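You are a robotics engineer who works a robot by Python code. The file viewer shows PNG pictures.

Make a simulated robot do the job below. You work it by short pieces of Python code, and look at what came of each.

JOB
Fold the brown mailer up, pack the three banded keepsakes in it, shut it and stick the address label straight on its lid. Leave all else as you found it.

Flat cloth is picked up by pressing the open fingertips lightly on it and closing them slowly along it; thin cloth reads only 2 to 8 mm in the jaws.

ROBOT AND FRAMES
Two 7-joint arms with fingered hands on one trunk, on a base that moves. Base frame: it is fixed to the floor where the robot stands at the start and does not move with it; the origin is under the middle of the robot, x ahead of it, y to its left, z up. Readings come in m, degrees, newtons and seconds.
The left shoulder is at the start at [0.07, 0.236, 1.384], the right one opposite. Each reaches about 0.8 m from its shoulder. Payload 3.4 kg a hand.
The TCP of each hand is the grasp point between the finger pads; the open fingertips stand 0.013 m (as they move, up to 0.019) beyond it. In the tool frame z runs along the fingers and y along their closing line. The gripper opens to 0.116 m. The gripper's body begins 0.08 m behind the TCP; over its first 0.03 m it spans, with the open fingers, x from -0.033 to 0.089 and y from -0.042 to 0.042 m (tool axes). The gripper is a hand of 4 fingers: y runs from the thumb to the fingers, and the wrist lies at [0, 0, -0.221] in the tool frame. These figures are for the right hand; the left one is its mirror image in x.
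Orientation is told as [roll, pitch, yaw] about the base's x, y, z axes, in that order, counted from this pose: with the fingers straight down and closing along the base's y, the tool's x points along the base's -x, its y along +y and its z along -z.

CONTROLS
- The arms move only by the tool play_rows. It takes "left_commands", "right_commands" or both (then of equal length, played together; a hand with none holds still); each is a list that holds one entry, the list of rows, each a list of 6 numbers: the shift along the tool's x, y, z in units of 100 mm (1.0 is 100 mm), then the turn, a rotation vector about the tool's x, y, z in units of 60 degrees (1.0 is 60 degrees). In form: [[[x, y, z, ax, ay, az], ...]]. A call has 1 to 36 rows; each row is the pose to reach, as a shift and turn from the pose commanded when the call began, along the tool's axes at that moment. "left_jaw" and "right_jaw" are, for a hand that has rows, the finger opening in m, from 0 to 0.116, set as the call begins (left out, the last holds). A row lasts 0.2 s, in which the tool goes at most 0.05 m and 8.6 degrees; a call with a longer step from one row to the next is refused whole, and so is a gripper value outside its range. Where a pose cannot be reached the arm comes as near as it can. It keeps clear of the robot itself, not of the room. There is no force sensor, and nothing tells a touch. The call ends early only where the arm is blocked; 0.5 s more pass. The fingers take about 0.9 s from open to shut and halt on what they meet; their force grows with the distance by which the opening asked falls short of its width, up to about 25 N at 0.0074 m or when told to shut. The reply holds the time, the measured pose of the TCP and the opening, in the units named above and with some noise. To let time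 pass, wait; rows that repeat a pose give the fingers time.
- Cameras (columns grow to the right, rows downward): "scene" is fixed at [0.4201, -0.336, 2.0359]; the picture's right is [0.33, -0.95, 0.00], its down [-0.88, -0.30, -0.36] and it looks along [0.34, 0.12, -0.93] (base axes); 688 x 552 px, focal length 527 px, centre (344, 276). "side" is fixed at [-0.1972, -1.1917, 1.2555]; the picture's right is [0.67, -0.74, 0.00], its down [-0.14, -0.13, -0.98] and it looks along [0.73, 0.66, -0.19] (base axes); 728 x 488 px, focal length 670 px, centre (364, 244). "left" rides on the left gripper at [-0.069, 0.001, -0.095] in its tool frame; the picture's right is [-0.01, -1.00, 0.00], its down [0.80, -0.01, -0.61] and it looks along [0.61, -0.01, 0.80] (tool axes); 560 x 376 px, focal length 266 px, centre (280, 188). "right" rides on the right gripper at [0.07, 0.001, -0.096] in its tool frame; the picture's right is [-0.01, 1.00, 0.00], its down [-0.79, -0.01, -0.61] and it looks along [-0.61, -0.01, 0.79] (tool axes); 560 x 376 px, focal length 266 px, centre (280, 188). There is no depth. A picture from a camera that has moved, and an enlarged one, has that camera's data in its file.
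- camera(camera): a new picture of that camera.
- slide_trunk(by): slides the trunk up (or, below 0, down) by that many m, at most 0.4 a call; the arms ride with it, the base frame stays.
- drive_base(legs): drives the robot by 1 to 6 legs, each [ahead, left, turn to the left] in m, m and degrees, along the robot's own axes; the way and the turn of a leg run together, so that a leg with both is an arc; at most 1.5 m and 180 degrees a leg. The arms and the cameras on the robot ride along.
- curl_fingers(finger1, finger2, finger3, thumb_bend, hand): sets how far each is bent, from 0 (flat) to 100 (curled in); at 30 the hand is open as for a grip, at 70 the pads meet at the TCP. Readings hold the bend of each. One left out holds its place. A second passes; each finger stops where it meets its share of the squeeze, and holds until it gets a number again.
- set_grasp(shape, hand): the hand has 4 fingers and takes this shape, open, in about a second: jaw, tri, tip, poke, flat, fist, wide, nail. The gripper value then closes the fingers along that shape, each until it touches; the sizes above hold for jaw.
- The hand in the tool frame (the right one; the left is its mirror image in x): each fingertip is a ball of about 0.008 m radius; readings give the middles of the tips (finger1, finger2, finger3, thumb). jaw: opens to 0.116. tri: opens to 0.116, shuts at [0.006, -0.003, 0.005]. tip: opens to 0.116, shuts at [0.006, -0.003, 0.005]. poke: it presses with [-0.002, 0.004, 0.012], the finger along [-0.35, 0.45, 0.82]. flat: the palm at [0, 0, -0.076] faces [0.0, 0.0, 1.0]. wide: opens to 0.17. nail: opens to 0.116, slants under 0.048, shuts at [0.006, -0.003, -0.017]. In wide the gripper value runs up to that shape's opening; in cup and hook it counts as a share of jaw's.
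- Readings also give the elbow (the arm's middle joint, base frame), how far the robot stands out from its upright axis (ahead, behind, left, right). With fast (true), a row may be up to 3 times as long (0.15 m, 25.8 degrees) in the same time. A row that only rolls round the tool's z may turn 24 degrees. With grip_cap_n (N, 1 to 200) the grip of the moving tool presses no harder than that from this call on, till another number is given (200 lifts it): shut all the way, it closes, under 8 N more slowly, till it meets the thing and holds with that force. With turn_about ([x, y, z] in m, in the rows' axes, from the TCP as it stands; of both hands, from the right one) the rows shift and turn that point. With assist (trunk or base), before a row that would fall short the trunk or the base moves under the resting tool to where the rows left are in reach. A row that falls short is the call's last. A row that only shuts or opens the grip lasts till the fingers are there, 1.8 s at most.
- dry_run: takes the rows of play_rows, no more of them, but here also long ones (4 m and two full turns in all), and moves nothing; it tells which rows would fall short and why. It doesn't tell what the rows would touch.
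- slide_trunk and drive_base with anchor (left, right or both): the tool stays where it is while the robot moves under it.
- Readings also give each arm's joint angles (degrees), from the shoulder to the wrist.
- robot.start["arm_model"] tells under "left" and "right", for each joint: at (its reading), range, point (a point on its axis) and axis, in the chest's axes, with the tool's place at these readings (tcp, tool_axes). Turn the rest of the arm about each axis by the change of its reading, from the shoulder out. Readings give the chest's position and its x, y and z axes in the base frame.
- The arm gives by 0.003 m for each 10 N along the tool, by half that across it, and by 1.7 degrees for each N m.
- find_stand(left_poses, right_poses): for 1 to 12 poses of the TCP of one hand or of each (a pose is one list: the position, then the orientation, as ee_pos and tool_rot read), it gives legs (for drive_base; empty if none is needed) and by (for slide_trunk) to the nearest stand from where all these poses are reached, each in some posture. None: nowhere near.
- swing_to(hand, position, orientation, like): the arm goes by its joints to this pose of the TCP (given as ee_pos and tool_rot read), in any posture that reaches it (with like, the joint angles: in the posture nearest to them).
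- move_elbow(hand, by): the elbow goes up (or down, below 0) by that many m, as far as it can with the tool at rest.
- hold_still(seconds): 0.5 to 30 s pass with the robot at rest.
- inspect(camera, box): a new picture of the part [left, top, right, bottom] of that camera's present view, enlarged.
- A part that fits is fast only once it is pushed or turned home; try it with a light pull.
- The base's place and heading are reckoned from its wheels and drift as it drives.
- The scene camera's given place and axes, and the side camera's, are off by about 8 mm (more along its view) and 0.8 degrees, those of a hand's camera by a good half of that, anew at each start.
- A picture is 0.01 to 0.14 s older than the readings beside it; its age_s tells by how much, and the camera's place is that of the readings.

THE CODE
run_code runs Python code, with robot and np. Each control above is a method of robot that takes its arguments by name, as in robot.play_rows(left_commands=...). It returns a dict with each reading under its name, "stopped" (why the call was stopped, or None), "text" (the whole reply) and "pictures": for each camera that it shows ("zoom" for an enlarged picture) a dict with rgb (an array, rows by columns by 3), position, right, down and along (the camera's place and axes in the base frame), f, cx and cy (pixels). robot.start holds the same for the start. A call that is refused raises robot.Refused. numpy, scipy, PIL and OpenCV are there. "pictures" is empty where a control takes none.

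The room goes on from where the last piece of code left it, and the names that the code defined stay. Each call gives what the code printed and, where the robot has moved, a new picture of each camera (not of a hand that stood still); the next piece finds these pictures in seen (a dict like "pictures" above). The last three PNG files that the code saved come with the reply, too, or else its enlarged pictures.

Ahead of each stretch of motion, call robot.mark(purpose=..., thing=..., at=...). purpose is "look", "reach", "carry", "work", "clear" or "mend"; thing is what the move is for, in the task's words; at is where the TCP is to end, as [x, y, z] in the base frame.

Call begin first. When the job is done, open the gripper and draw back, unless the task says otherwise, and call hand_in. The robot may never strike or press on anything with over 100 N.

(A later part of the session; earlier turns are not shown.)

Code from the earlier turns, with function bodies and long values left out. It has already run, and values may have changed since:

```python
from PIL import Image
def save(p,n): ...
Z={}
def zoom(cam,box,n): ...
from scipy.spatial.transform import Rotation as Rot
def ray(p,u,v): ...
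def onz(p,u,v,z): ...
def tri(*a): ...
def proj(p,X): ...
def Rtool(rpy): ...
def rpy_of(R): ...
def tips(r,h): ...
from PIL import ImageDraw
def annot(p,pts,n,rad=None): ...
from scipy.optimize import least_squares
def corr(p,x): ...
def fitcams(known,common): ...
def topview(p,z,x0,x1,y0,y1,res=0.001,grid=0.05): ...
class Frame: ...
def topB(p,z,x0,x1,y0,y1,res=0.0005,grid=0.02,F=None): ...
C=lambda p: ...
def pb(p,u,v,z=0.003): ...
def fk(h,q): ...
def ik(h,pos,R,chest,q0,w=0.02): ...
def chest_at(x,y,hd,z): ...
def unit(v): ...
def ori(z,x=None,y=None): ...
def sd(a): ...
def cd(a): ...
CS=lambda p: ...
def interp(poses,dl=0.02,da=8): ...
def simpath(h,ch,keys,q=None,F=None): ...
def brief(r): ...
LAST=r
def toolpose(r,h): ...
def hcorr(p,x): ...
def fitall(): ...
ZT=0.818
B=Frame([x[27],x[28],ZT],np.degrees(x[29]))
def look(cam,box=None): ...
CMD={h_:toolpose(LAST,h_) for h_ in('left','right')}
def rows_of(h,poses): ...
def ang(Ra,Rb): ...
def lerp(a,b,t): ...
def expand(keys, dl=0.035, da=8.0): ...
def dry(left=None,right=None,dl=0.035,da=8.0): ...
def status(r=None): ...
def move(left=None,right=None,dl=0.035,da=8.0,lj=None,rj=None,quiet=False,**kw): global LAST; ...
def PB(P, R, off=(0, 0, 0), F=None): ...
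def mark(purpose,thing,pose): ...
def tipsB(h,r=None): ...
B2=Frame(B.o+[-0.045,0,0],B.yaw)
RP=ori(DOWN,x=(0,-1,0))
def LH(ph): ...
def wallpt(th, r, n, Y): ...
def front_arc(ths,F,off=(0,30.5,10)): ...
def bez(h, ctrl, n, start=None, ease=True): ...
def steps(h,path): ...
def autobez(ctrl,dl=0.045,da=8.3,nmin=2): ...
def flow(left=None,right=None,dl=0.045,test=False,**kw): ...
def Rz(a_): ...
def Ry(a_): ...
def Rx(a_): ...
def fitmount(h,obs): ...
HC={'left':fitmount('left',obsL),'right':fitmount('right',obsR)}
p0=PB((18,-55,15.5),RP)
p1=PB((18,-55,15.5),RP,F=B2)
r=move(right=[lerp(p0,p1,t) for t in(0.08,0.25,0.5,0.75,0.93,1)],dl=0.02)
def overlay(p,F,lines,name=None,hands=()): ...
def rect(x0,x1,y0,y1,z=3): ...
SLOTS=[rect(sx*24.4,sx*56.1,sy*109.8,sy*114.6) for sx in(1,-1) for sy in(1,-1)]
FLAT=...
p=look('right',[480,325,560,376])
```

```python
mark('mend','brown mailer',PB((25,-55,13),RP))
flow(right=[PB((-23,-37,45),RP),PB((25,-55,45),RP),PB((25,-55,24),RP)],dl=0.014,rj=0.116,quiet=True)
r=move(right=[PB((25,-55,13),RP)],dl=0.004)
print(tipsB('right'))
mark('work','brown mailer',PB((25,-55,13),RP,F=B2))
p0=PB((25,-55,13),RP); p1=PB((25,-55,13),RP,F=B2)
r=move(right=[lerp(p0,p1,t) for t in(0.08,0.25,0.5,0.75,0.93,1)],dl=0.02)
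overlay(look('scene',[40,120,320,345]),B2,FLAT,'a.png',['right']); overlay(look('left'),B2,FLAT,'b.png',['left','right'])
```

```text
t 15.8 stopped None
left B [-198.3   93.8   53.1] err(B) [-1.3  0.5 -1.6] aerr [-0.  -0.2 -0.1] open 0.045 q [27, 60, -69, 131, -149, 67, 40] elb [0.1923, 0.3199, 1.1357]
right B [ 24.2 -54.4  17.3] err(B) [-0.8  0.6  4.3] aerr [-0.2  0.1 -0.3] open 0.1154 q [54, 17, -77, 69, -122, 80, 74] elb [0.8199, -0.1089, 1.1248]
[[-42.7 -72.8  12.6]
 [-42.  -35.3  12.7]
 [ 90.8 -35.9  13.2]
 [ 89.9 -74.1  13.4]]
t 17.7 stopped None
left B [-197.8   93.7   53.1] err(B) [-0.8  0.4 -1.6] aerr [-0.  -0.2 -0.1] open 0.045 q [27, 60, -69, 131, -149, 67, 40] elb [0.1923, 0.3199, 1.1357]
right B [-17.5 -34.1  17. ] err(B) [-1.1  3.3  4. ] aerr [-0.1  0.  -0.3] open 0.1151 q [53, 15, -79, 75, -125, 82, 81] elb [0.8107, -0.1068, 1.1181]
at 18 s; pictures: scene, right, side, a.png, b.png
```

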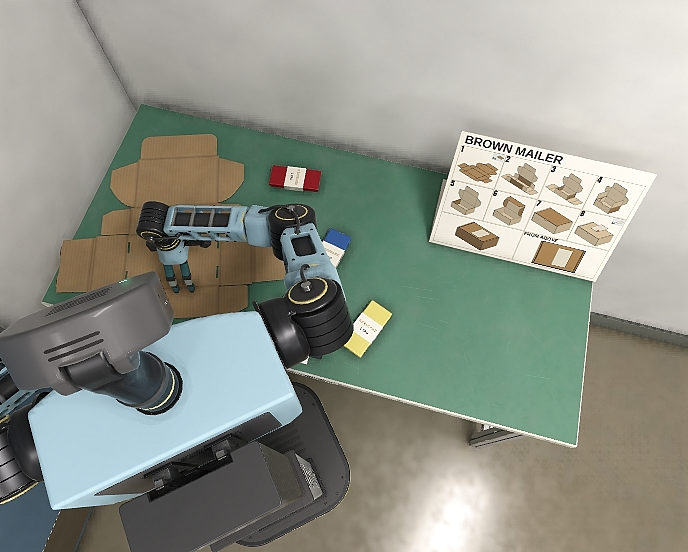

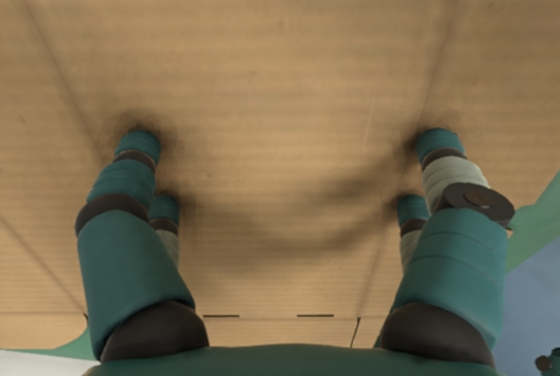

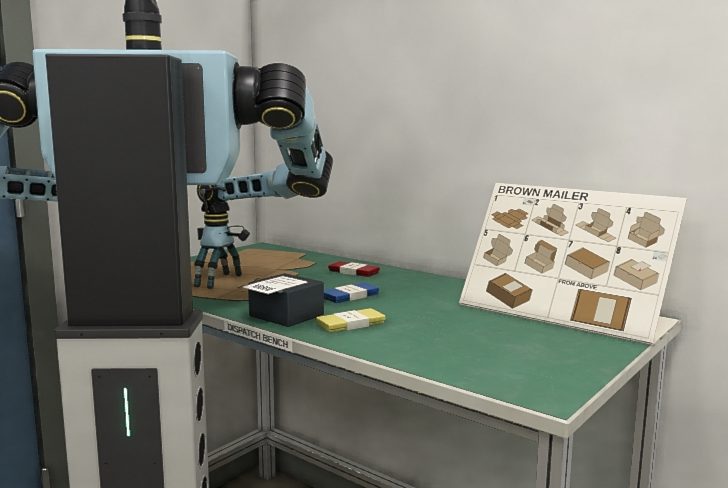

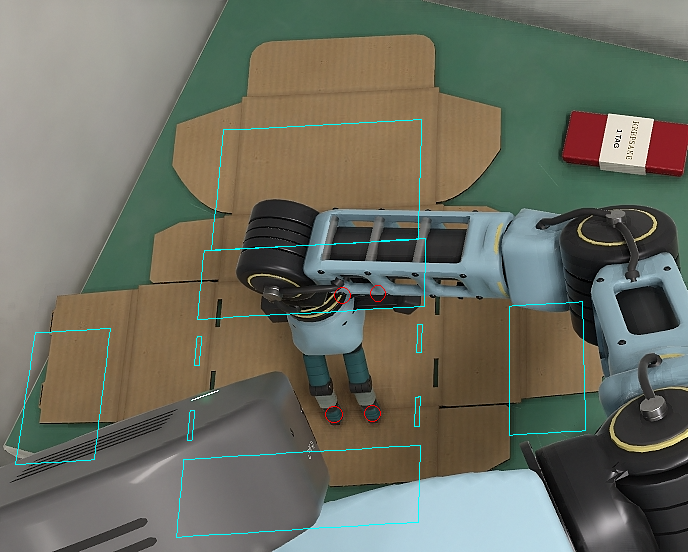

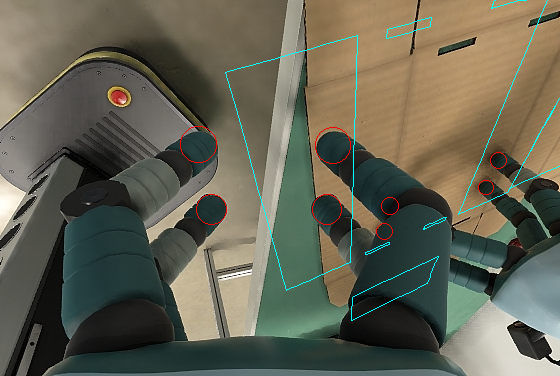

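```python
p=look('left',[240,0,400,107]); Z['e1']=p
p2=look('left',[220,70,380,177]); Z['e2']=p2
W=Image.new('RGB',(1120,752))
W.paste(Image.fromarray(p['rgb']),(0,0)); W.paste(Image.fromarray(p2['rgb']),(0,376))
W.paste(topB(look('left'),0.003,-0.22,-0.08,0.02,0.16,res=0.00025,grid=0.01),(560,0)); W.save('a.png')
pl=hcorr(Z['lf3'],HC['left']); pl1=hcorr(Z['lf1'],HC['left'])
print('ear',[(B.l(onz(pl,*uv,ZT+0.003))*1000).round(1) for uv in[(71,238),(128,299),(245,351)]])
print('green edge',[(B.l(onz(pl,*uv,ZT))*1000).round(1) for uv in[(0,168),(76,224),(205,331),(268,374)]])
print('white edge',[(B.l(onz(pl,*uv,ZT-0.005))*1000).round(1) for uv in[(0,177),(72,231),(198,333),(255,374)]])
print(B.l(p['position']))
```

```text
ear [array([-139. ,  185.6,    3. ]), array([-152.4,  159.8,    3. ]), array([-156.1,  115.1,    3. ])]
green edge [array([-126.9,  213.9,    0. ]), array([-135.5,  185.4,    0. ]), array([-155.7,  129.8,    0. ]), array([-163.2,  101.6,    0. ])]
white edge [array([-132. ,  212.1,   -5. ]), array([-140.7,  184.3,   -5. ]), array([-160.1,  129.5,   -5. ]), array([-167.9,  103.1,   -5. ])]
[-0.2149  0.175   0.1505]
at 18 s; pictures: a.png
```

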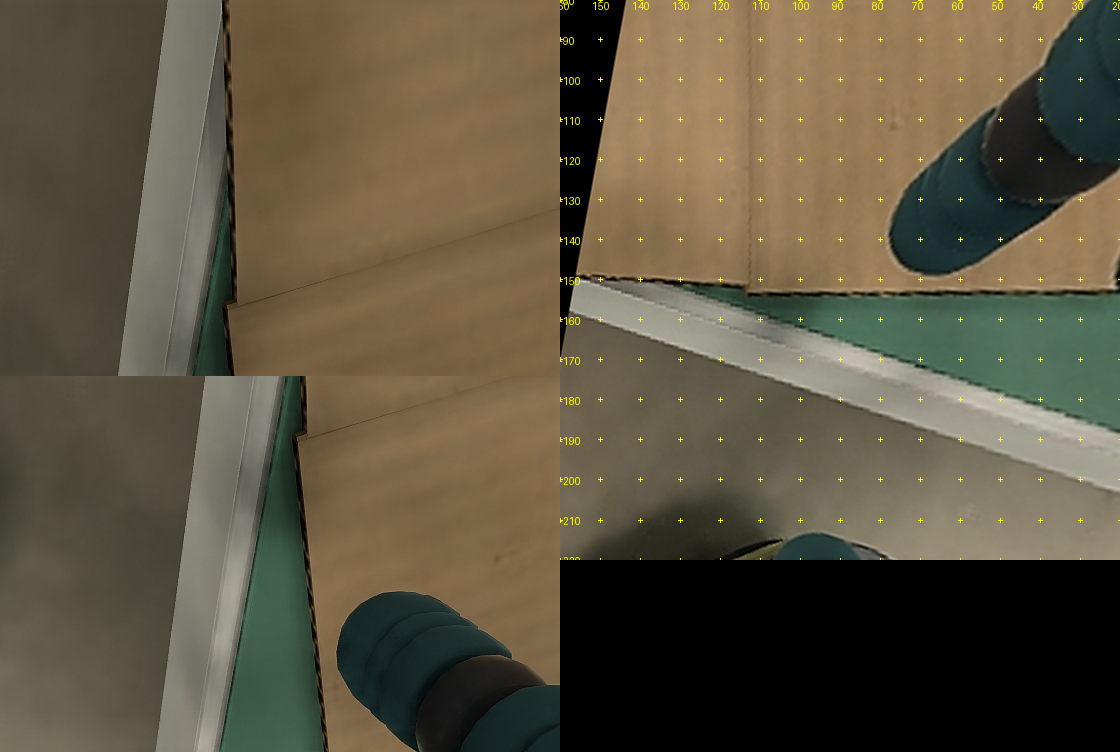

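```python
OB=(19,33,4.5)
def LHy(ph,yaw): return Rz(yaw)@LH(ph)
Lk=[PB((-195,140,40),LHy(68,-17),OB),PB((-170,168,30),LHy(64,-19.5),OB),PB((-166,166.5,-12),LHy(60,-19.5),OB)]
Rk=[PB((-15,-37,40),RP),PB((28,-45,40),RP),PB((28,-45,14),RP)]
L2=[PB((-153.3,162,-12),LHy(60,-19.5),OB),PB((-153.3,162,2),LHy(60,-19.5),OB),PB((-152,161,13),LHy(60,-19.5),OB),PB((-145,158,15),LHy(60,-17),OB)]
def front_arc(ths):
    out=[]
    for th in ths:
        ph=float(np.interp(th,[20,60,90],[60,78,88])); a_=max(0,ph-19-th); r_=float(np.interp(th,[20,70],[68,61])); n_=1.5+8.5/cd(a_)+(79-r_)*np.tan(np.radians(a_))
        Y=float(np.interp(th,[22,26,34,65],[158,140,95,42])); yw=float(np.interp(th,[22,34],[-17,0]))
        out.append(PB(wallpt(th,r_,n_,Y),LHy(ph,yw),OB))
    return out
L3=front_arc([24,26,28,30,32,34,40,48,56,64,72,80,88,96,104,110,115])
pre=autobez({'left':Lk,'right':Rk},0.03)
r=robot.dry_run(left_commands=[rows_of('left',pre['left']+L2+L3)]); print(r['text'])
if 'every row' in r['text']:
    mark('reach','brown mailer',Lk[-1]); flow(Lk,Rk,dl=0.025,lj=0.05)
    print(tipsB('left'))
    p=look('left'); overlay(p,B,FLAT+[[(-152,116,3),(-150,163,3),(-137,187,3),(-80,187,3)]],None,['left']).resize((1120,752),Image.BICUBIC).save('a.png')
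```

```text
every row is in reach
left fingertips at the last pose, as now bent (base frame): [[0.683, 0.278, 0.878], [0.697, 0.243, 0.878], [0.754, 0.268, 0.881], [0.739, 0.302, 0.88]]
t 19.9 stopped None
left B [-136.4  174.8    6.3] err(B) [-1.6 -0.8 -2.1] aerr [-0.1  0.1  0. ] open 0.0496 q [28, 62, -67, 109, -134, 38, 11] elb [0.1863, 0.3207, 1.1462]
right B [ 26.8 -41.6  15.8] err(B) [-1.2  3.4  1.8] aerr [-0.2  0.1 -0.4] open 0.1147 q [55, 14, -77, 66, -122, 80, 73] elb [0.8156, -0.0992, 1.1263]
[[-155.5  200.9  -13.5]
 [-166.7  165.6  -13.2]
 [-113.8  146.6   19.7]
 [-100.2  182.3   18.7]]
at 20 s; pictures: scene, right, left, side, a.png
```

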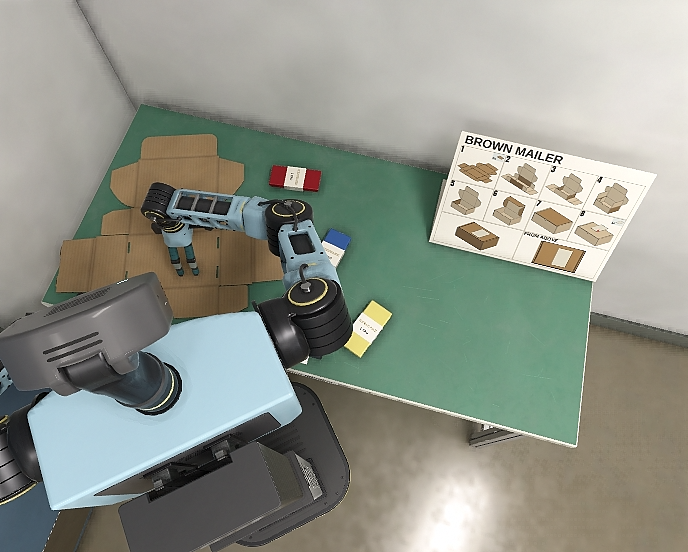

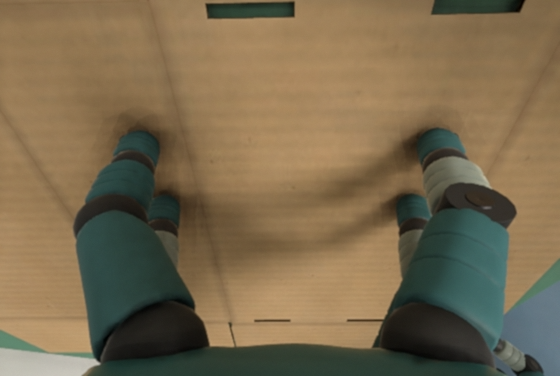

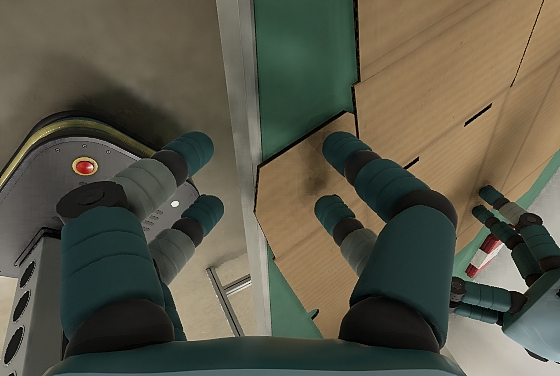

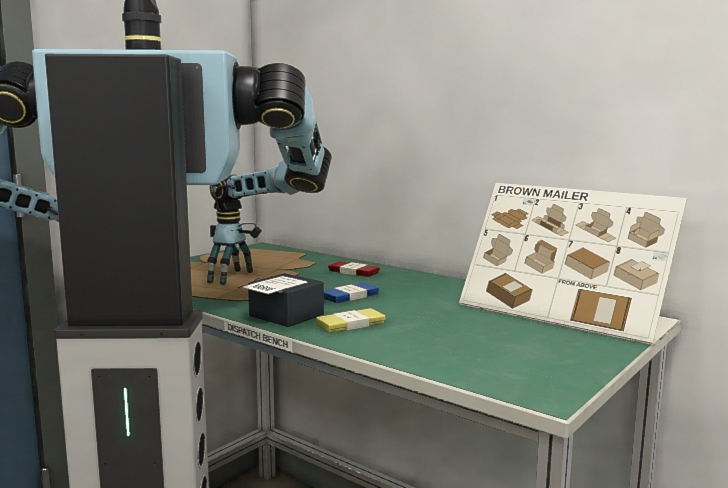

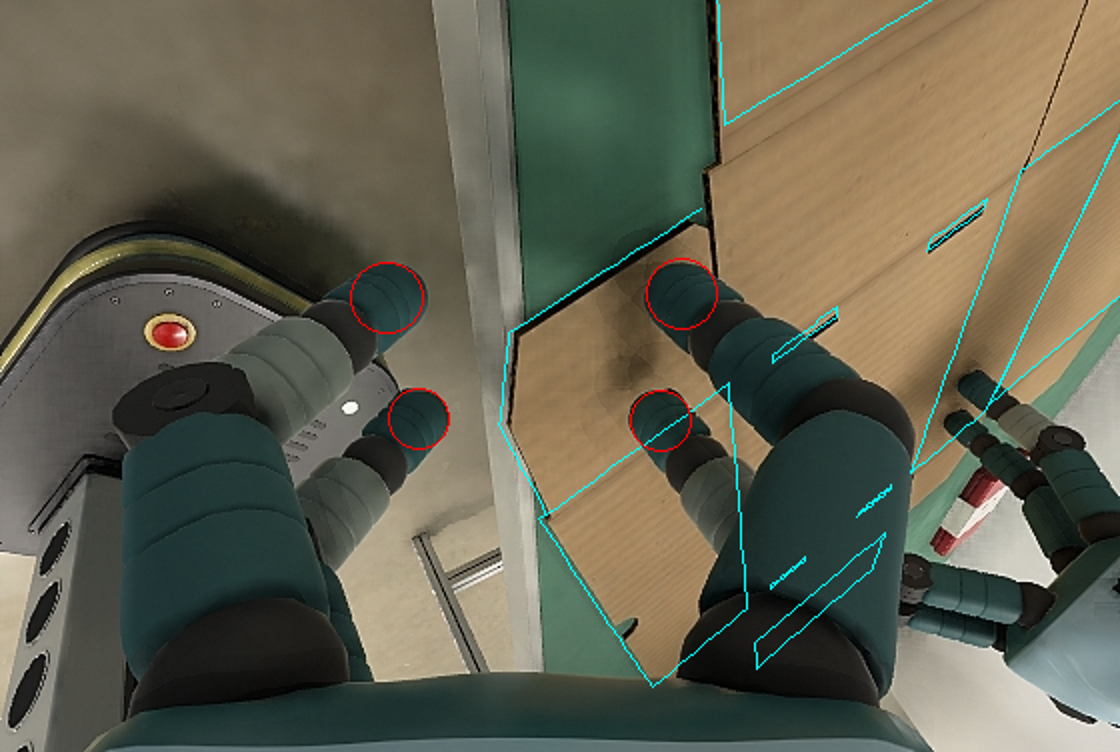

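```python
pz=look('left',[200,150,320,270]); Z['e3']=pz; save(pz,'a.png')
for z in(0.003,0.001):
    print(z,[(B.l(onz(p,u/2,v/2,ZT+z))*1000).round(1) for u,v in[(512,423),(518,334),(548,518),(709,172)]])
    print('  green',[(B.l(onz(p,u/2,v/2,ZT+z-0.003))*1000).round(1) for u,v in[(520,300),(541,640)]])
print(B.l(p['position']))
```

```text
0.003 [array([-147.,  161.,    3.]), array([-135.4,  185.2,    3. ]), array([-152.4,  113.9,    3. ]), array([-76.8, 195.4,   3. ])]
  green [array([-131. ,  190.9,    0. ]), array([-182.1,   35.9,    0. ])]
0.001 [array([-146.8,  158.8,    1. ]), array([-135. ,  183.5,    1. ]), array([-152.4,  110.8,    1. ]), array([-75.1, 193.9,   1. ])]
  green [array([-130.5,  189.3,   -2. ]), array([-182.7,   31.2,   -2. ])]
[-0.1548  0.2639  0.0969]
at 20 s; pictures: a.png
```

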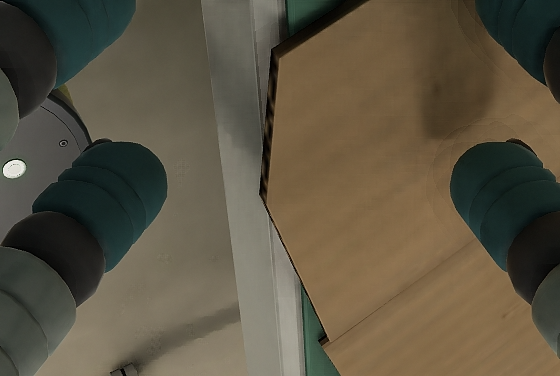

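```python
L2=[PB(P,LHy(60,yw),OB) for P,yw in[((-157,165,-12),-19.5),((-151.2,163.3,-10),-19.5),((-151.2,163,-3),-19.5),((-151,162.5,3),-19.5),((-149.3,161.5,6.5),-19.5),((-146.8,160,10),-19.5),((-143.5,158,13.5),-18),((-141,156,16.5),-17)]]
mark('work','brown mailer',L2[-1]); r=move(left=L2,dl=0.012); print(tipsB('left'))
save(look('left',[140,100,420,288]),'a.png')
```

```text
t 22.0 stopped None
left B [-112.5  166.7   35.5] err(B) [-2.2  0.3 -1.4] aerr [ 0.1 -0.  -0.2] open 0.0508 q [31, 60, -65, 111, -134, 45, 15] elb [0.2005, 0.3265, 1.1468]
right B [ 27.1 -42.   16. ] err(B) [-0.9  3.   2. ] aerr [-0.3  0.1 -0.4] open 0.1157 q [55, 14, -77, 66, -122, 80, 73] elb [0.8135, -0.0981, 1.1256]
[[-132.6  192.    15.7]
 [-145.3  157.3   13.1]
 [ -88.8  139.4   48.9]
 [ -76.7  175.6   48. ]]
at 22 s; pictures: scene, left, side, a.png
```

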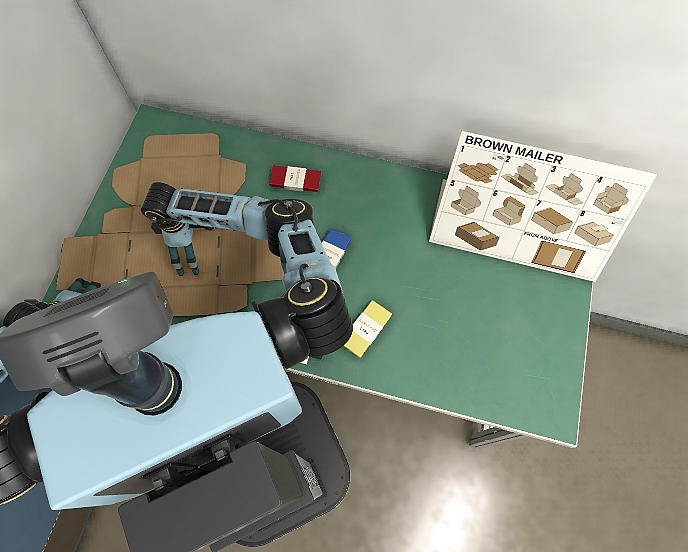

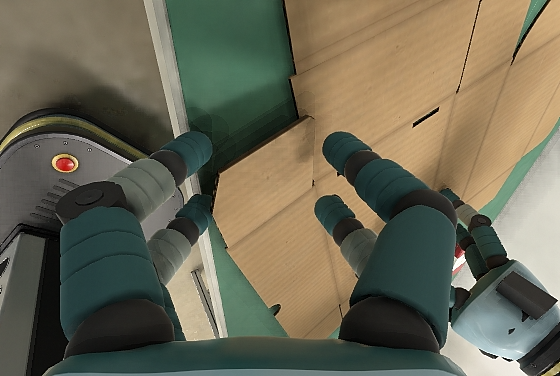

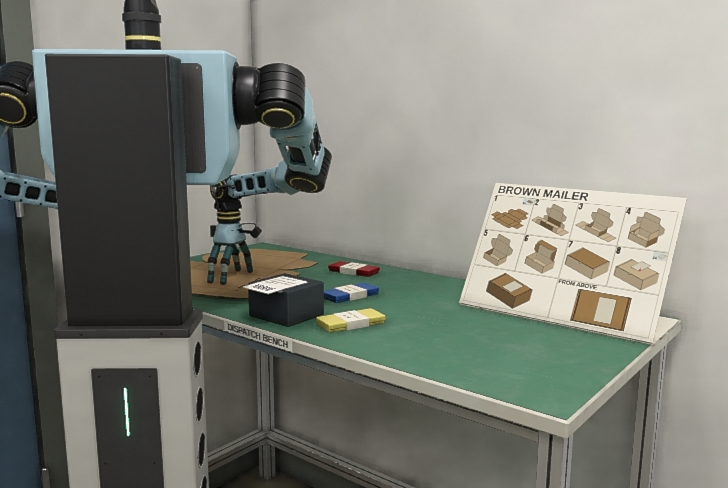

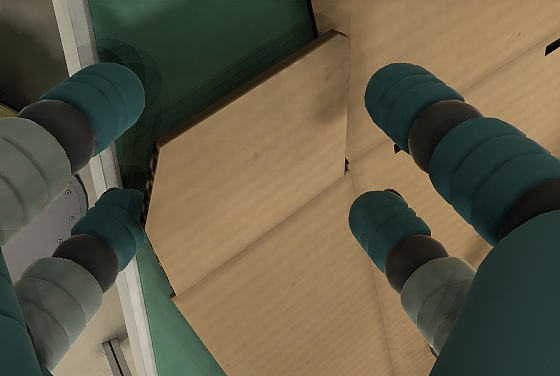

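```python
# panel: (parent, hinge point (flat), axis, outline)
def mir(o): return [(x_,-y_) for x_,y_ in o]
earB=[(79,116.2),(152.5,116.2),(149.5,163),(136.5,187.5),(83,187.5),(80,184)]; earF=[(-x_,y_) for x_,y_ in earB]
dust=[(157.3,108.3),(297,108.3),(272.8,177.3),(220.8,177.3),(196,163),(175,146),(163,128)]
PAN={'base':(None,None,None,[(-76.3,-119.5),(76.3,-119.5),(76.3,119.5),(-76.3,119.5)]),
'f':('base',(-76.3,0),(0,1,0),[(-76.3,-116.2),(-155,-116.2),(-155,116.2),(-76.3,116.2)]),
'b':('base',(76.3,0),(0,-1,0),[(76.3,-116.2),(154.8,-116.2),(154.8,116.2),(76.3,116.2)]),
'efl':('f',(0,116.2),(1,0,0),earF),'efr':('f',(0,-116.2),(-1,0,0),mir(earF)),'ebl':('b',(0,116.2),(1,0,0),earB),'ebr':('b',(0,-116.2),(-1,0,0),mir(earB)),
'lid':('b',(154.8,0),(0,-1,0),[(154.8,-108.3),(303.5,-108.3),(303.5,108.3),(154.8,108.3)]),
'tuck':('lid',(303.5,0),(0,-1,0),[(303.5,-103.2),(355,-103.2),(370,-98),(376.5,-84),(376.5,84),(370,98),(355,103.2),(303.5,103.2)]),
'dl':('lid',(0,108.3),(1,0,0),dust),'dr':('lid',(0,-108.3),(-1,0,0),mir(dust))}
for s_,n_ in((1,'l'),(-1,'r')):
    PAN['o'+n_]=('base',(0,s_*119.3),(s_,0,0),[(-77.4,s_*119.3),(77.4,s_*119.3),(77.4,s_*198),(-77.4,s_*198)])
    PAN['s'+n_]=('o'+n_,(0,s_*198),(s_,0,0),[(-73.3,s_*198),(73.3,s_*198),(73.3,s_*204.5),(-73.3,s_*204.5)])
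    PAN['i'+n_]=('s'+n_,(0,s_*204.5),(s_,0,0),[(-73,s_*204.5),(73,s_*204.5),(70.4,s_*280.8),(-70.4,s_*280.8)])
def pp(pan,P,A):
    P=np.array(P,float)
    if P.shape[-1]==2: P=np.concatenate([P,np.full(P.shape[:-1]+(1,),3.0)],-1)
    while pan!='base':
        par,hp,ax,_=PAN[pan]; c_=np.array([hp[0],hp[1],1.5]); P=(P-c_)@Rot.from_rotvec(np.array(ax)*np.radians(A.get(pan,0))).as_matrix().T+c_; pan=par
    return P
def model(A,only=None,z=3.0): return [pp(k,[(x_,y_,z) for x_,y_ in v[3]+v[3][:1]],A) for k,v in PAN.items() if only is None or k in only]+SLOTS
def fitbox(obs,A,free,F=None,pose=True,tilt=False):
    F=F or B
    def mk(x):
        G=Frame(F.o+F.R@np.array([x[0],x[1],0])/1000,F.yaw+x[2]) if pose else Frame(F.o,F.yaw)
        A2=dict(A); A2.update({k:x[3+j] for j,k in enumerate(free)}); return G,A2
    def res(x):
        G,A2=mk(x); r=list(x[:3]*0.01)
        for p,pan,P,uv in obs:
            X=G.w(pp(pan,P,A2)/1000); r+=list((proj(p,X)-uv)/p['f']*np.linalg.norm(X-p['position'])*1000)
        return r
    s=least_squares(res,np.r_[0,0,0,[A.get(k,0) for k in free]]); G,A2=mk(s.x)
    print('pose shift',s.x[:3].round(1),{k:round(A2[k],1) for k in free},'res',s.fun[3:].round(1)); return G,A2
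pl=look('left',[140,100,420,288]); ps=look('scene',[60,125,300,318]); pl2=look('left',[280,0,560,188])
overlay(ps,B,model({}),'a.png'); overlay(pl2,B,model({}),'b.png'); overlay(look('right'),B,model({}),'c.png')
```

```text
at 22 s; pictures: a.png, b.png, c.png
```

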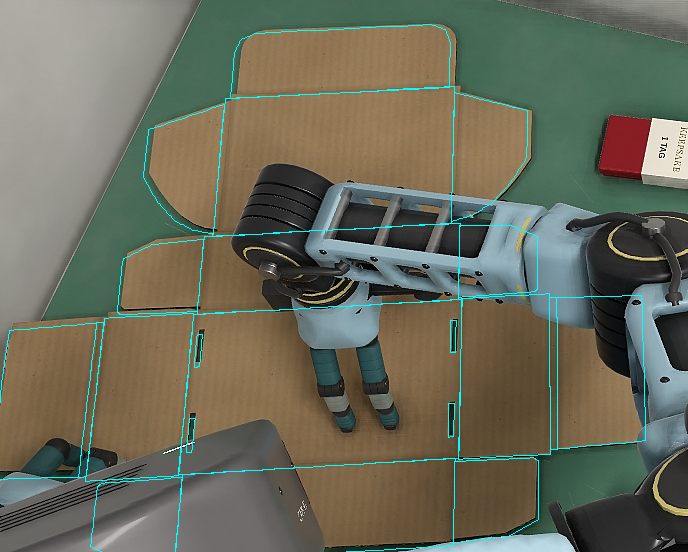

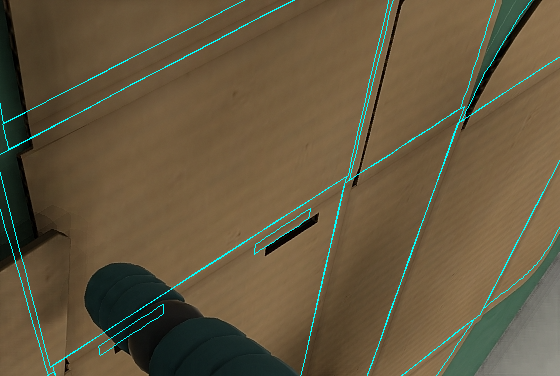

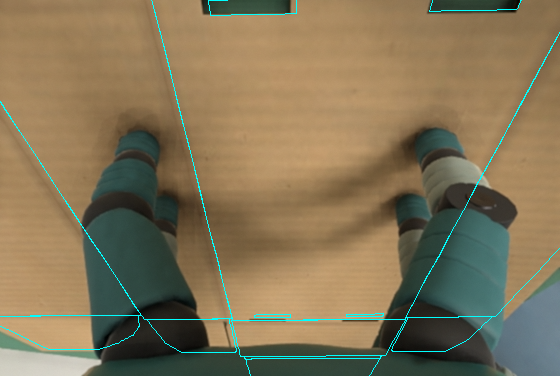

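```python
obs=[(pl2,'base',(56.1,112.2),(318,217)),(pl2,'base',(24.4,112.2),(266,252)),(pl2,'ol',(-77.4,198),(23,155)),(pl2,'b',(154.8,108.3),(464,129)),(pl2,'ebl',(79,116.2),(357,187)),
(pl,'efl',(-136.5,187.5),(160,149)),(pl,'efl',(-149.5,163),(147,232)),(pl,'f',(-155,116.2),(171,298)),(pl,'efl',(-83,187.5),(338,34))]
BL,A=fitbox(obs,{'f':5,'efl':10},['f','efl'])
obs2=[(ps,'dr',(272.8,-177.3),(532,111)),(ps,'dl',(272.8,177.3),(150,126)),(ps,'lid',(303.5,-108.3),(460,87)),(ps,'base',(40.2,112.2),(201,346)),(ps,'base',(40.2,-112.2),(455.5,336)),(ps,'base',(-40.2,-112.2),(451.5,419)),(ps,'efr',(-136.5,-187.5),(540,519))]
BS,A2=fitbox(obs2,{'f':5},['f'])
print(BL.l(tips(LAST,'left'))*1000, pp('efl',(-149.5,163,0),A))
```

```text
pose shift [ 5.8 -4.5 -0.5] {'f': np.float64(4.1), 'efl': np.float64(15.2)} res [ 0.4 -0.2 -0.3 -0.4 -0.2  1.  -0.9  0.5  0.2 -1.3  0.3 -0.1 -0.7 -0.8  0.3  0.5  0.6  0.2]
pose shift [ 1.9 -1.4 -0.5] {'f': np.float64(-0.8)} res [-0.9 -1.   3.1  0.6 -1.2 -1.2 -0.4  1.6 -0.4 -0.6  0.9 -0.1 -1.3  0.6]
[[-139.9512  195.3849   15.7409]
 [-152.3578  160.5881   13.1007]
 [ -95.7706  143.0904   48.9123]
 [ -83.8993  179.412    48.0032]] [-148.5399  161.7598   17.5135]
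at 22 s; pictures: none, as the robot has not moved
```

```python
def resync(h,dB): CMD[h]=(CMD[h][0]+B.R@np.array(dB)/1000,CMD[h][1])
resync('left',(-1.5,0,-1.8)); resync('right',(-0.7,2.3,1.0))
B=Frame(BL.o+BL.R@np.array([-0.001,0.001,0]),BL.yaw)
def shift(h,dB,R=None):
    p_,R_=CMD[h]; return (p_+B.R@np.array(dB,float)/1000, R_ if R is None else B.R@R@B.R.T@R_)
L3=[PB(P,LHy(60,yw),OB) for P,yw in[((-147,150,15),-15),((-144.5,138,15),-12),((-143,125,15),-9),((-142.5,112,15.5),-6),((-142,98,17),-3)]]
def front_arc(ths):
    out=[]
    for th in ths:
        ph=float(np.interp(th,[25,60,90],[60,78,88])); a_=max(0,ph-19-th); r_=float(np.interp(th,[25,70],[67,61])); n_=1.5+8.5/cd(a_)+(79-r_)*np.tan(np.radians(a_))
        out.append(PB(wallpt(th,r_,n_,float(np.interp(th,[25,65],[98,42]))),LHy(ph,0),OB))
    return out
L3+=front_arc([31,38,45])
rp=shift('right',(0,0,-2.5))
mark('work','brown mailer',L3[-1]); r=move(left=L3,right=[rp]*len(L3),dl=0.016); print(tipsB('left'))
overlay(look('left'),B,model({'f':45},['f','efl','base']),None,['left']).resize((1120,752),Image.BICUBIC).save('a.png')
```

```text
t 24.3 stopped None
left B [-101.2   92.2   54.3] err(B) [-0.7  3.2  0.2] aerr [ 0.2  0.  -0.6] open 0.0512 q [34, 40, -65, 112, -146, 76, 41] elb [0.2768, 0.3094, 1.0927]
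right B [ 23.8 -40.1  16.2] err(B) [ 1.  -1.1  3.7] aerr [-0.2 -0.  -0.2] open 0.1153 q [55, 14, -77, 66, -122, 80, 73] elb [0.8148, -0.098, 1.1262]
[[-130.7  110.7   39.7]
 [-133.1   73.7   37.7]
 [ -68.8   72.7   62. ]
 [ -67.6  109.9   62. ]]
at 24 s; pictures: scene, left, side, a.png
```

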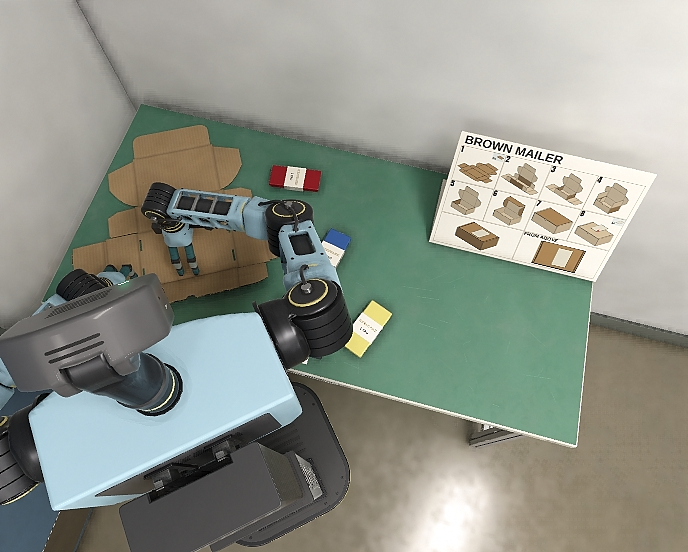

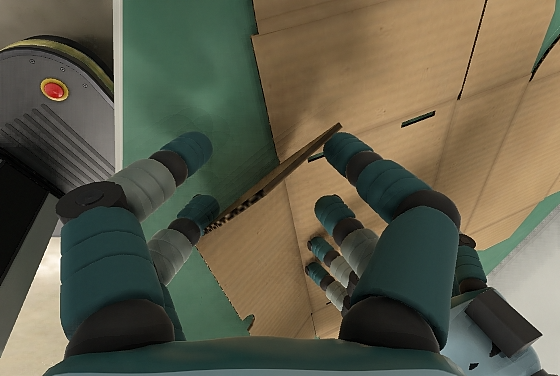

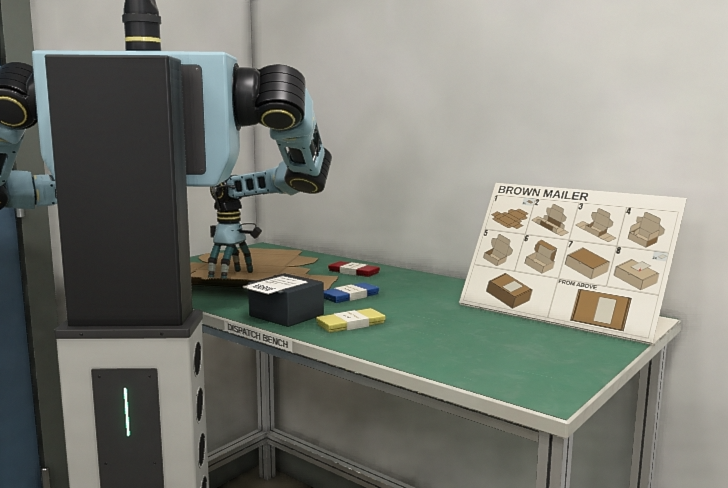

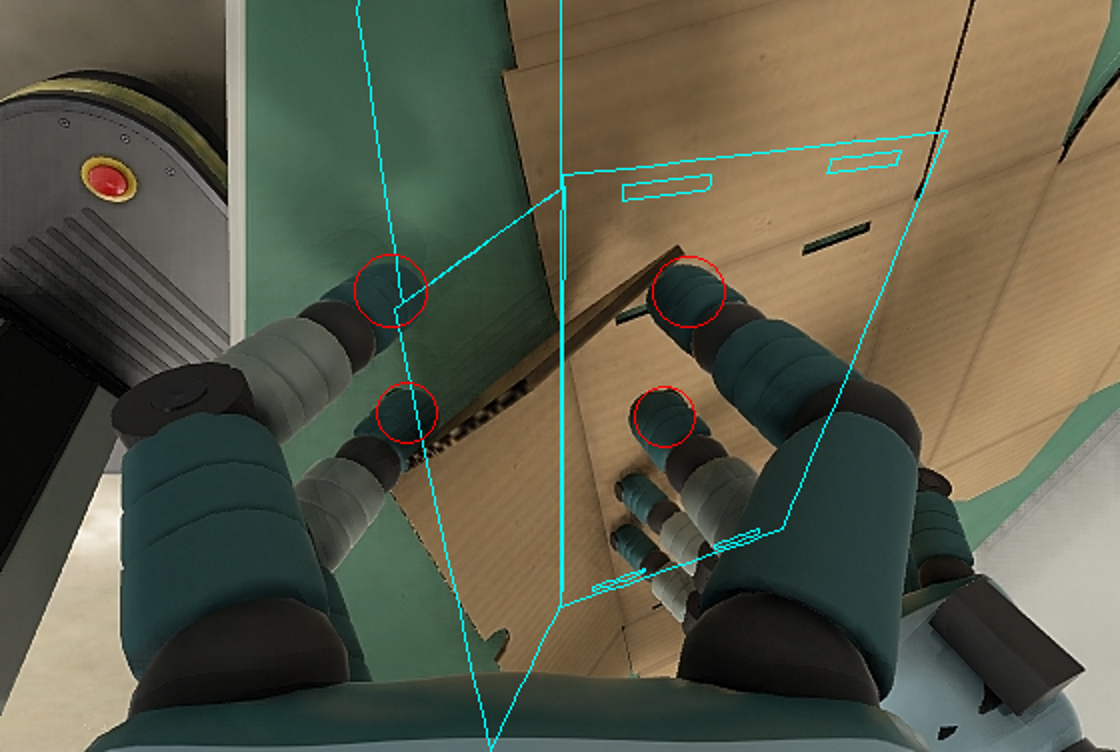

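```python
ps=look('scene',[60,110,320,318]); save(ps,'a.png'); pl=look('left',[140,80,460,295]); Image.fromarray(pl['rgb']).resize((1120,752),Image.BICUBIC).save('b.png'); pd=look('side',[180,225,340,332]); save(pd,'c.png')
```

```text
at 24 s; pictures: a.png, b.png, c.png
```

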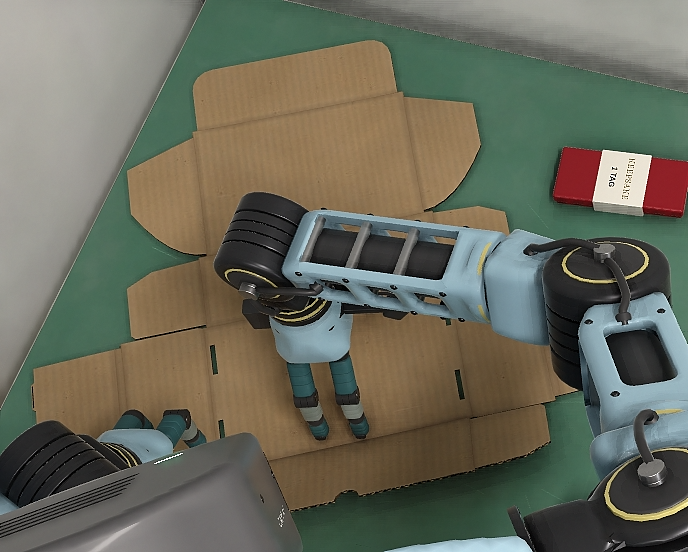

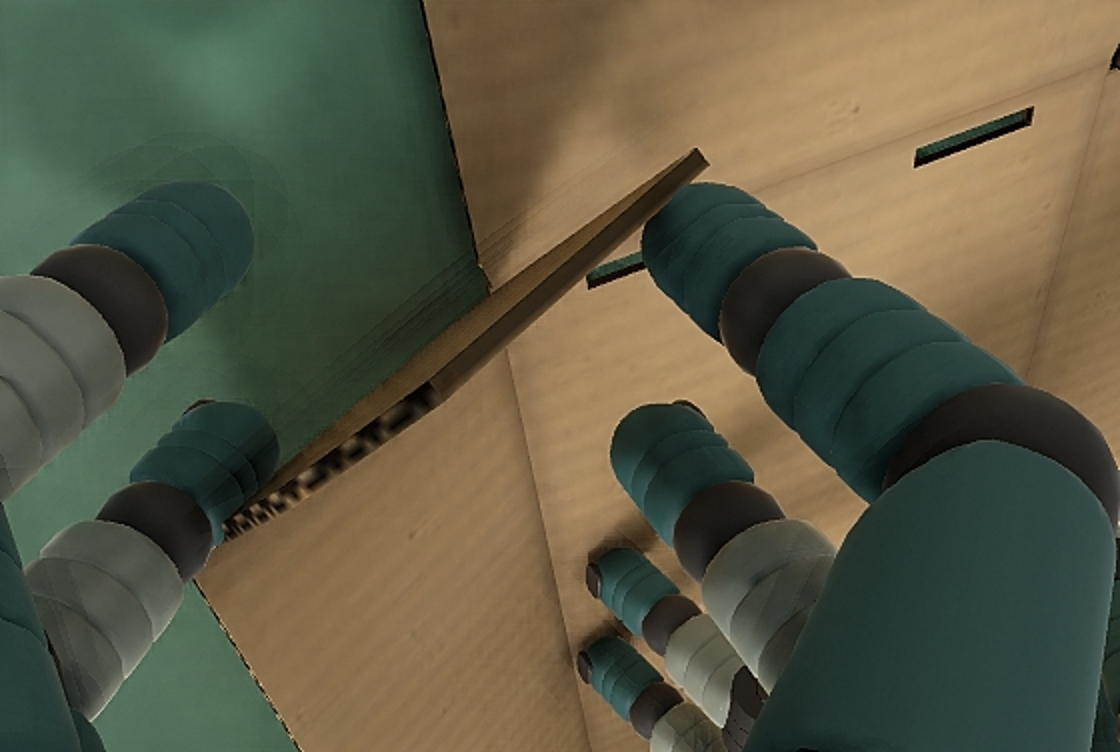

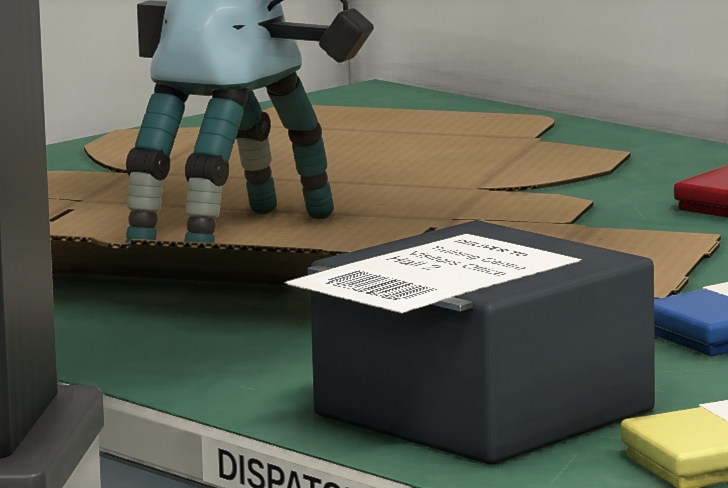

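```python
obs2=[(ps,'dr',(272.8,-177.3),(473,103)),(ps,'dr',(220.8,-177.3),(481,146)),(ps,'dl',(272.8,177.3),(127,171)),(ps,'dl',(220.8,177.3),(131,215)),(ps,'lid',(303.5,-108.3),(402,92)),(ps,'lid',(303.5,108.3),(193,132)),(ps,'base',(40.2,112.2),(214,360)),(ps,'base',(-40.2,-112.2),(460,385)),(ps,'il',(70.4,280.8),(34,368)),(ps,'f',(-155,-116.2),(475,470)),(ps,'efr',(-136.5,-187.5),(550,440))]
BS,A2=fitbox(obs2,{'f':25},['f'])
obs=[(pl,'base',(56.1,112.2),(1032/2,116/2)),(pl,'base',(24.4,112.2),(915/2,158/2)),(pl,'base',(-56.1,112.2),(588/2,281/2)),(pl,'f',(-155,116.2),(196/2,578/2)),(pl,'efl',(-83,187.5),(709/2,164/2)),(pl,'efl',(-136.5,187.5),(440/2,403/2)),(pl,'f',(-76.3,116.2),(503/2,318/2))]
BL,A=fitbox(obs,{'f':25,'efl':50},['f','efl'])
print(BS.o,BS.yaw,BL.o,BL.yaw)
print('L',BL.l(tips(LAST,'left'))*1000); print('R',BS.l(tips(LAST,'right'))*1000)
print('right flap',BS.w([[0.0704,-0.284,0],[-0.0704,-0.284,0]]))
overlay(ps,BS,model(A),'a.png',['left','right']); overlay(pl,BL,model(A,['f','efl','base']),'b.png',['left'])
```

```text
pose shift [ 18.3 -31.1  10.2] {'f': np.float64(29.6)} res [ 0.4  0.3  0.8 -1.2 -0.4 -0.5 -0.4 -1.   0.9 -0.2 -0.4  0.3  0.2  0.2 -0.2  0.4 -1.1  1.3 -0.2 -0.3  0.6  0.2]
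pose shift [ 22.5 -34.9  11.5] {'f': np.float64(29.8), 'efl': np.float64(47.6)} res [ 0.6 -0.2  0.2  0.8  0.1  1.4  0.3 -0.1 -1.2  0.1  0.4  0.5 -0.7 -2.7]
[0.803  0.2054 0.818 ] 32.764964931433454 [0.8083 0.2036 0.818 ] 34.015852039197895
L [[-121.2071  173.1775   39.6619]
 [-130.9313  137.3267   37.654 ]
 [ -68.0562  123.5379   61.9751]
 [ -59.4721  159.7429   61.9643]]
R [[-64.0155 -17.1243  11.466 ]
 [-56.9527  19.6071  11.2355]
 [ 70.9409  -2.5595  11.0344]
 [ 65.9116 -39.8526  10.8657]]
right flap [[ 1.0159  0.0047  0.818 ]
 [ 0.8975 -0.0715  0.818 ]]
at 24 s; pictures: a.png, b.png
```

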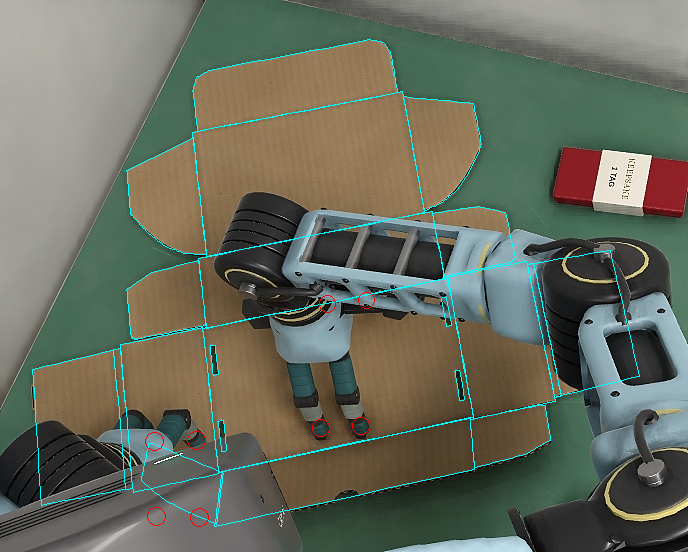

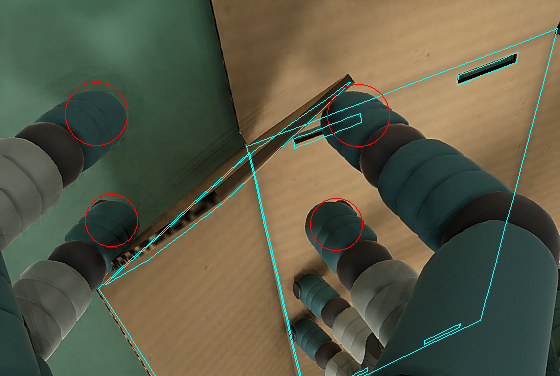

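```python
B=Frame((BS.o+BL.o)/2,(BS.yaw+BL.yaw)/2)
Rk=[shift('right',(0,0,30)),PB((30,-25,45),RP),PB((30,-25,12.5),RP)]
mark('mend','brown mailer',Rk[-1]); r=flow(right=Rk,dl=0.013)
ps=look('scene',[60,110,320,318]); pl=look('left',[140,80,460,295])
overlay(ps,BS,model(A),'a.png',['right']); overlay(pl,BL,model(A,['f','efl','base']),'b.png',['left'])
```

```text
t 26.1 stopped None
left B [-95.4 142.4  54.1] err(B) [ 0.3 -0.2 -0. ] aerr [ 0.1 -0.1  0.1] open 0.0501 q [34, 40, -65, 112, -146, 76, 41] elb [0.2794, 0.3107, 1.0951]
right B [ 27.5 -25.6  16.1] err(B) [-2.5 -0.6  3.6] aerr [-0.1  0.1 -0.2] open 0.1157 q [57, 14, -77, 60, -120, 78, 57] elb [0.8209, -0.0944, 1.1316]
at 26 s; pictures: scene, right, side, a.png, b.png
```

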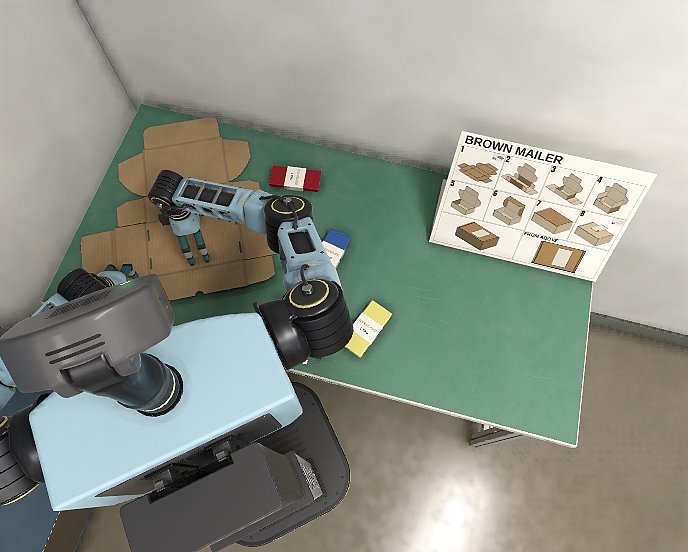

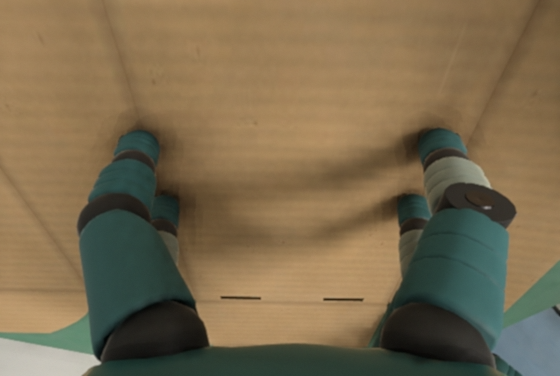

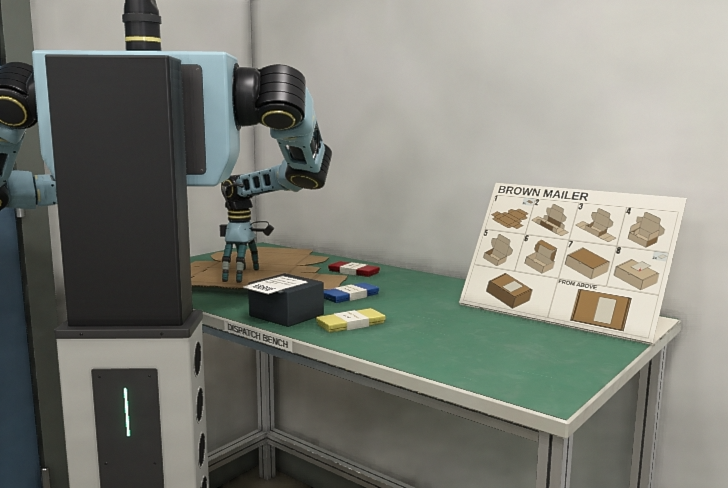

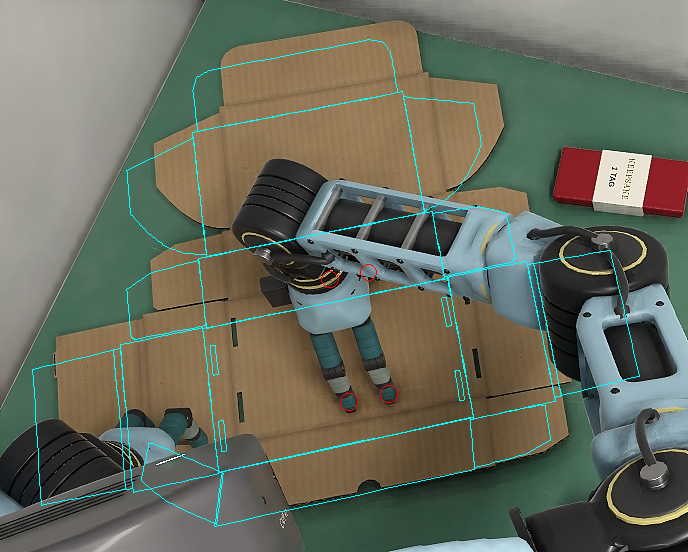

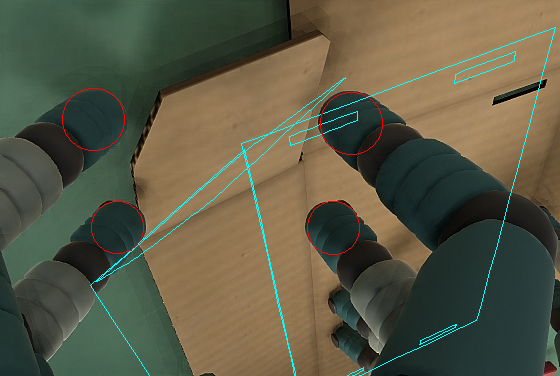

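```python
obs2=[(ps,'dr',(272.8,-177.3),(497,84)),(ps,'dr',(220.8,-177.3),(504,126)),(ps,'dl',(272.8,177.3),(154,145)),(ps,'dl',(220.8,177.3),(157,188)),(ps,'lid',(303.5,-108.3),(428,72)),(ps,'lid',(303.5,108.3),(219,107)),(ps,'base',(40.2,112.2),(234.5,332)),(ps,'base',(-40.2,112.2),(240.5,407)),(ps,'base',(-40.2,-112.2),(477,363)),(ps,'il',(70.4,280.8),(56,336)),(ps,'f',(-155,-116.2),(494,470)),(ps,'efr',(-136.5,-187.5),(569,438))]
BS,A2=fitbox(obs2,{'f':5},['f'])
obs=[(pl,'base',(56.1,112.2),(545,84)),(pl,'base',(24.4,112.2),(494,100)),(pl,'f',(-155,116.2),(144,245)),(pl,'efl',(-83,187.5),(319,32)),(pl,'efl',(-136.5,187.5),(163,93)),(pl,'efl',(-149.5,163),(137,167)),(pl,'f',(-78,116.2),(302,159))]
BL,A=fitbox(obs,{'f':5,'efl':20},['f','efl'])
print(BS.o,BS.yaw,BL.o,BL.yaw)
print('L',BL.l(tips(LAST,'left'))*1000); print('R',BS.l(tips(LAST,'right'))*1000)
print('right flap',BS.w([[0.0704,-0.284,0],[-0.0704,-0.284,0]]))
overlay(look('scene',[60,100,370,348]),BS,model(A),'a.png',['left','right']); overlay(look('side',[180,225,390,365]),BS,model(A2),'b.png'); overlay(look('left'),BL,model(A),'c.png')
```

```text
pose shift [ 19.8 -18.5  -2.3] {'f': np.float64(6.1)} res [ 0.7  1.2  0.9  0.5 -1.2 -2.1 -1.4 -2.   0.   0.1  0.  -0.  -0.3  0.6  0.1  0.7 -0.4  0.9 -0.7  0.9  2.1 -0.6  0.4 -0.4]
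pose shift [ 21.8 -22.2  -2. ] {'f': np.float64(12.1), 'efl': np.float64(18.4)} res [ 1.8 -0.4  0.3  1.  -1.5  0.6  0.8 -1.1  0.4  0.  -0.9  0.4 -0.2  1.3]
[0.8324 0.2    0.818 ] 31.103225185024957 [0.8361 0.198  0.818 ] 31.345238196453835
L [[-149.7134  182.8829   39.3781]
 [-155.2214  145.7896   39.0642]
 [ -93.7688  136.4985   61.8654]
 [ -88.2041  172.6729   61.9292]]
R [[-58.317  -28.0871  11.7499]
 [-59.694    9.5901  13.0841]
 [ 73.5237  14.2668  12.7518]
 [ 74.283  -22.9326  11.5178]]
right flap [[ 1.0394 -0.0068  0.818 ]
 [ 0.9188 -0.0796  0.818 ]]
at 26 s; pictures: a.png, b.png, c.png
```

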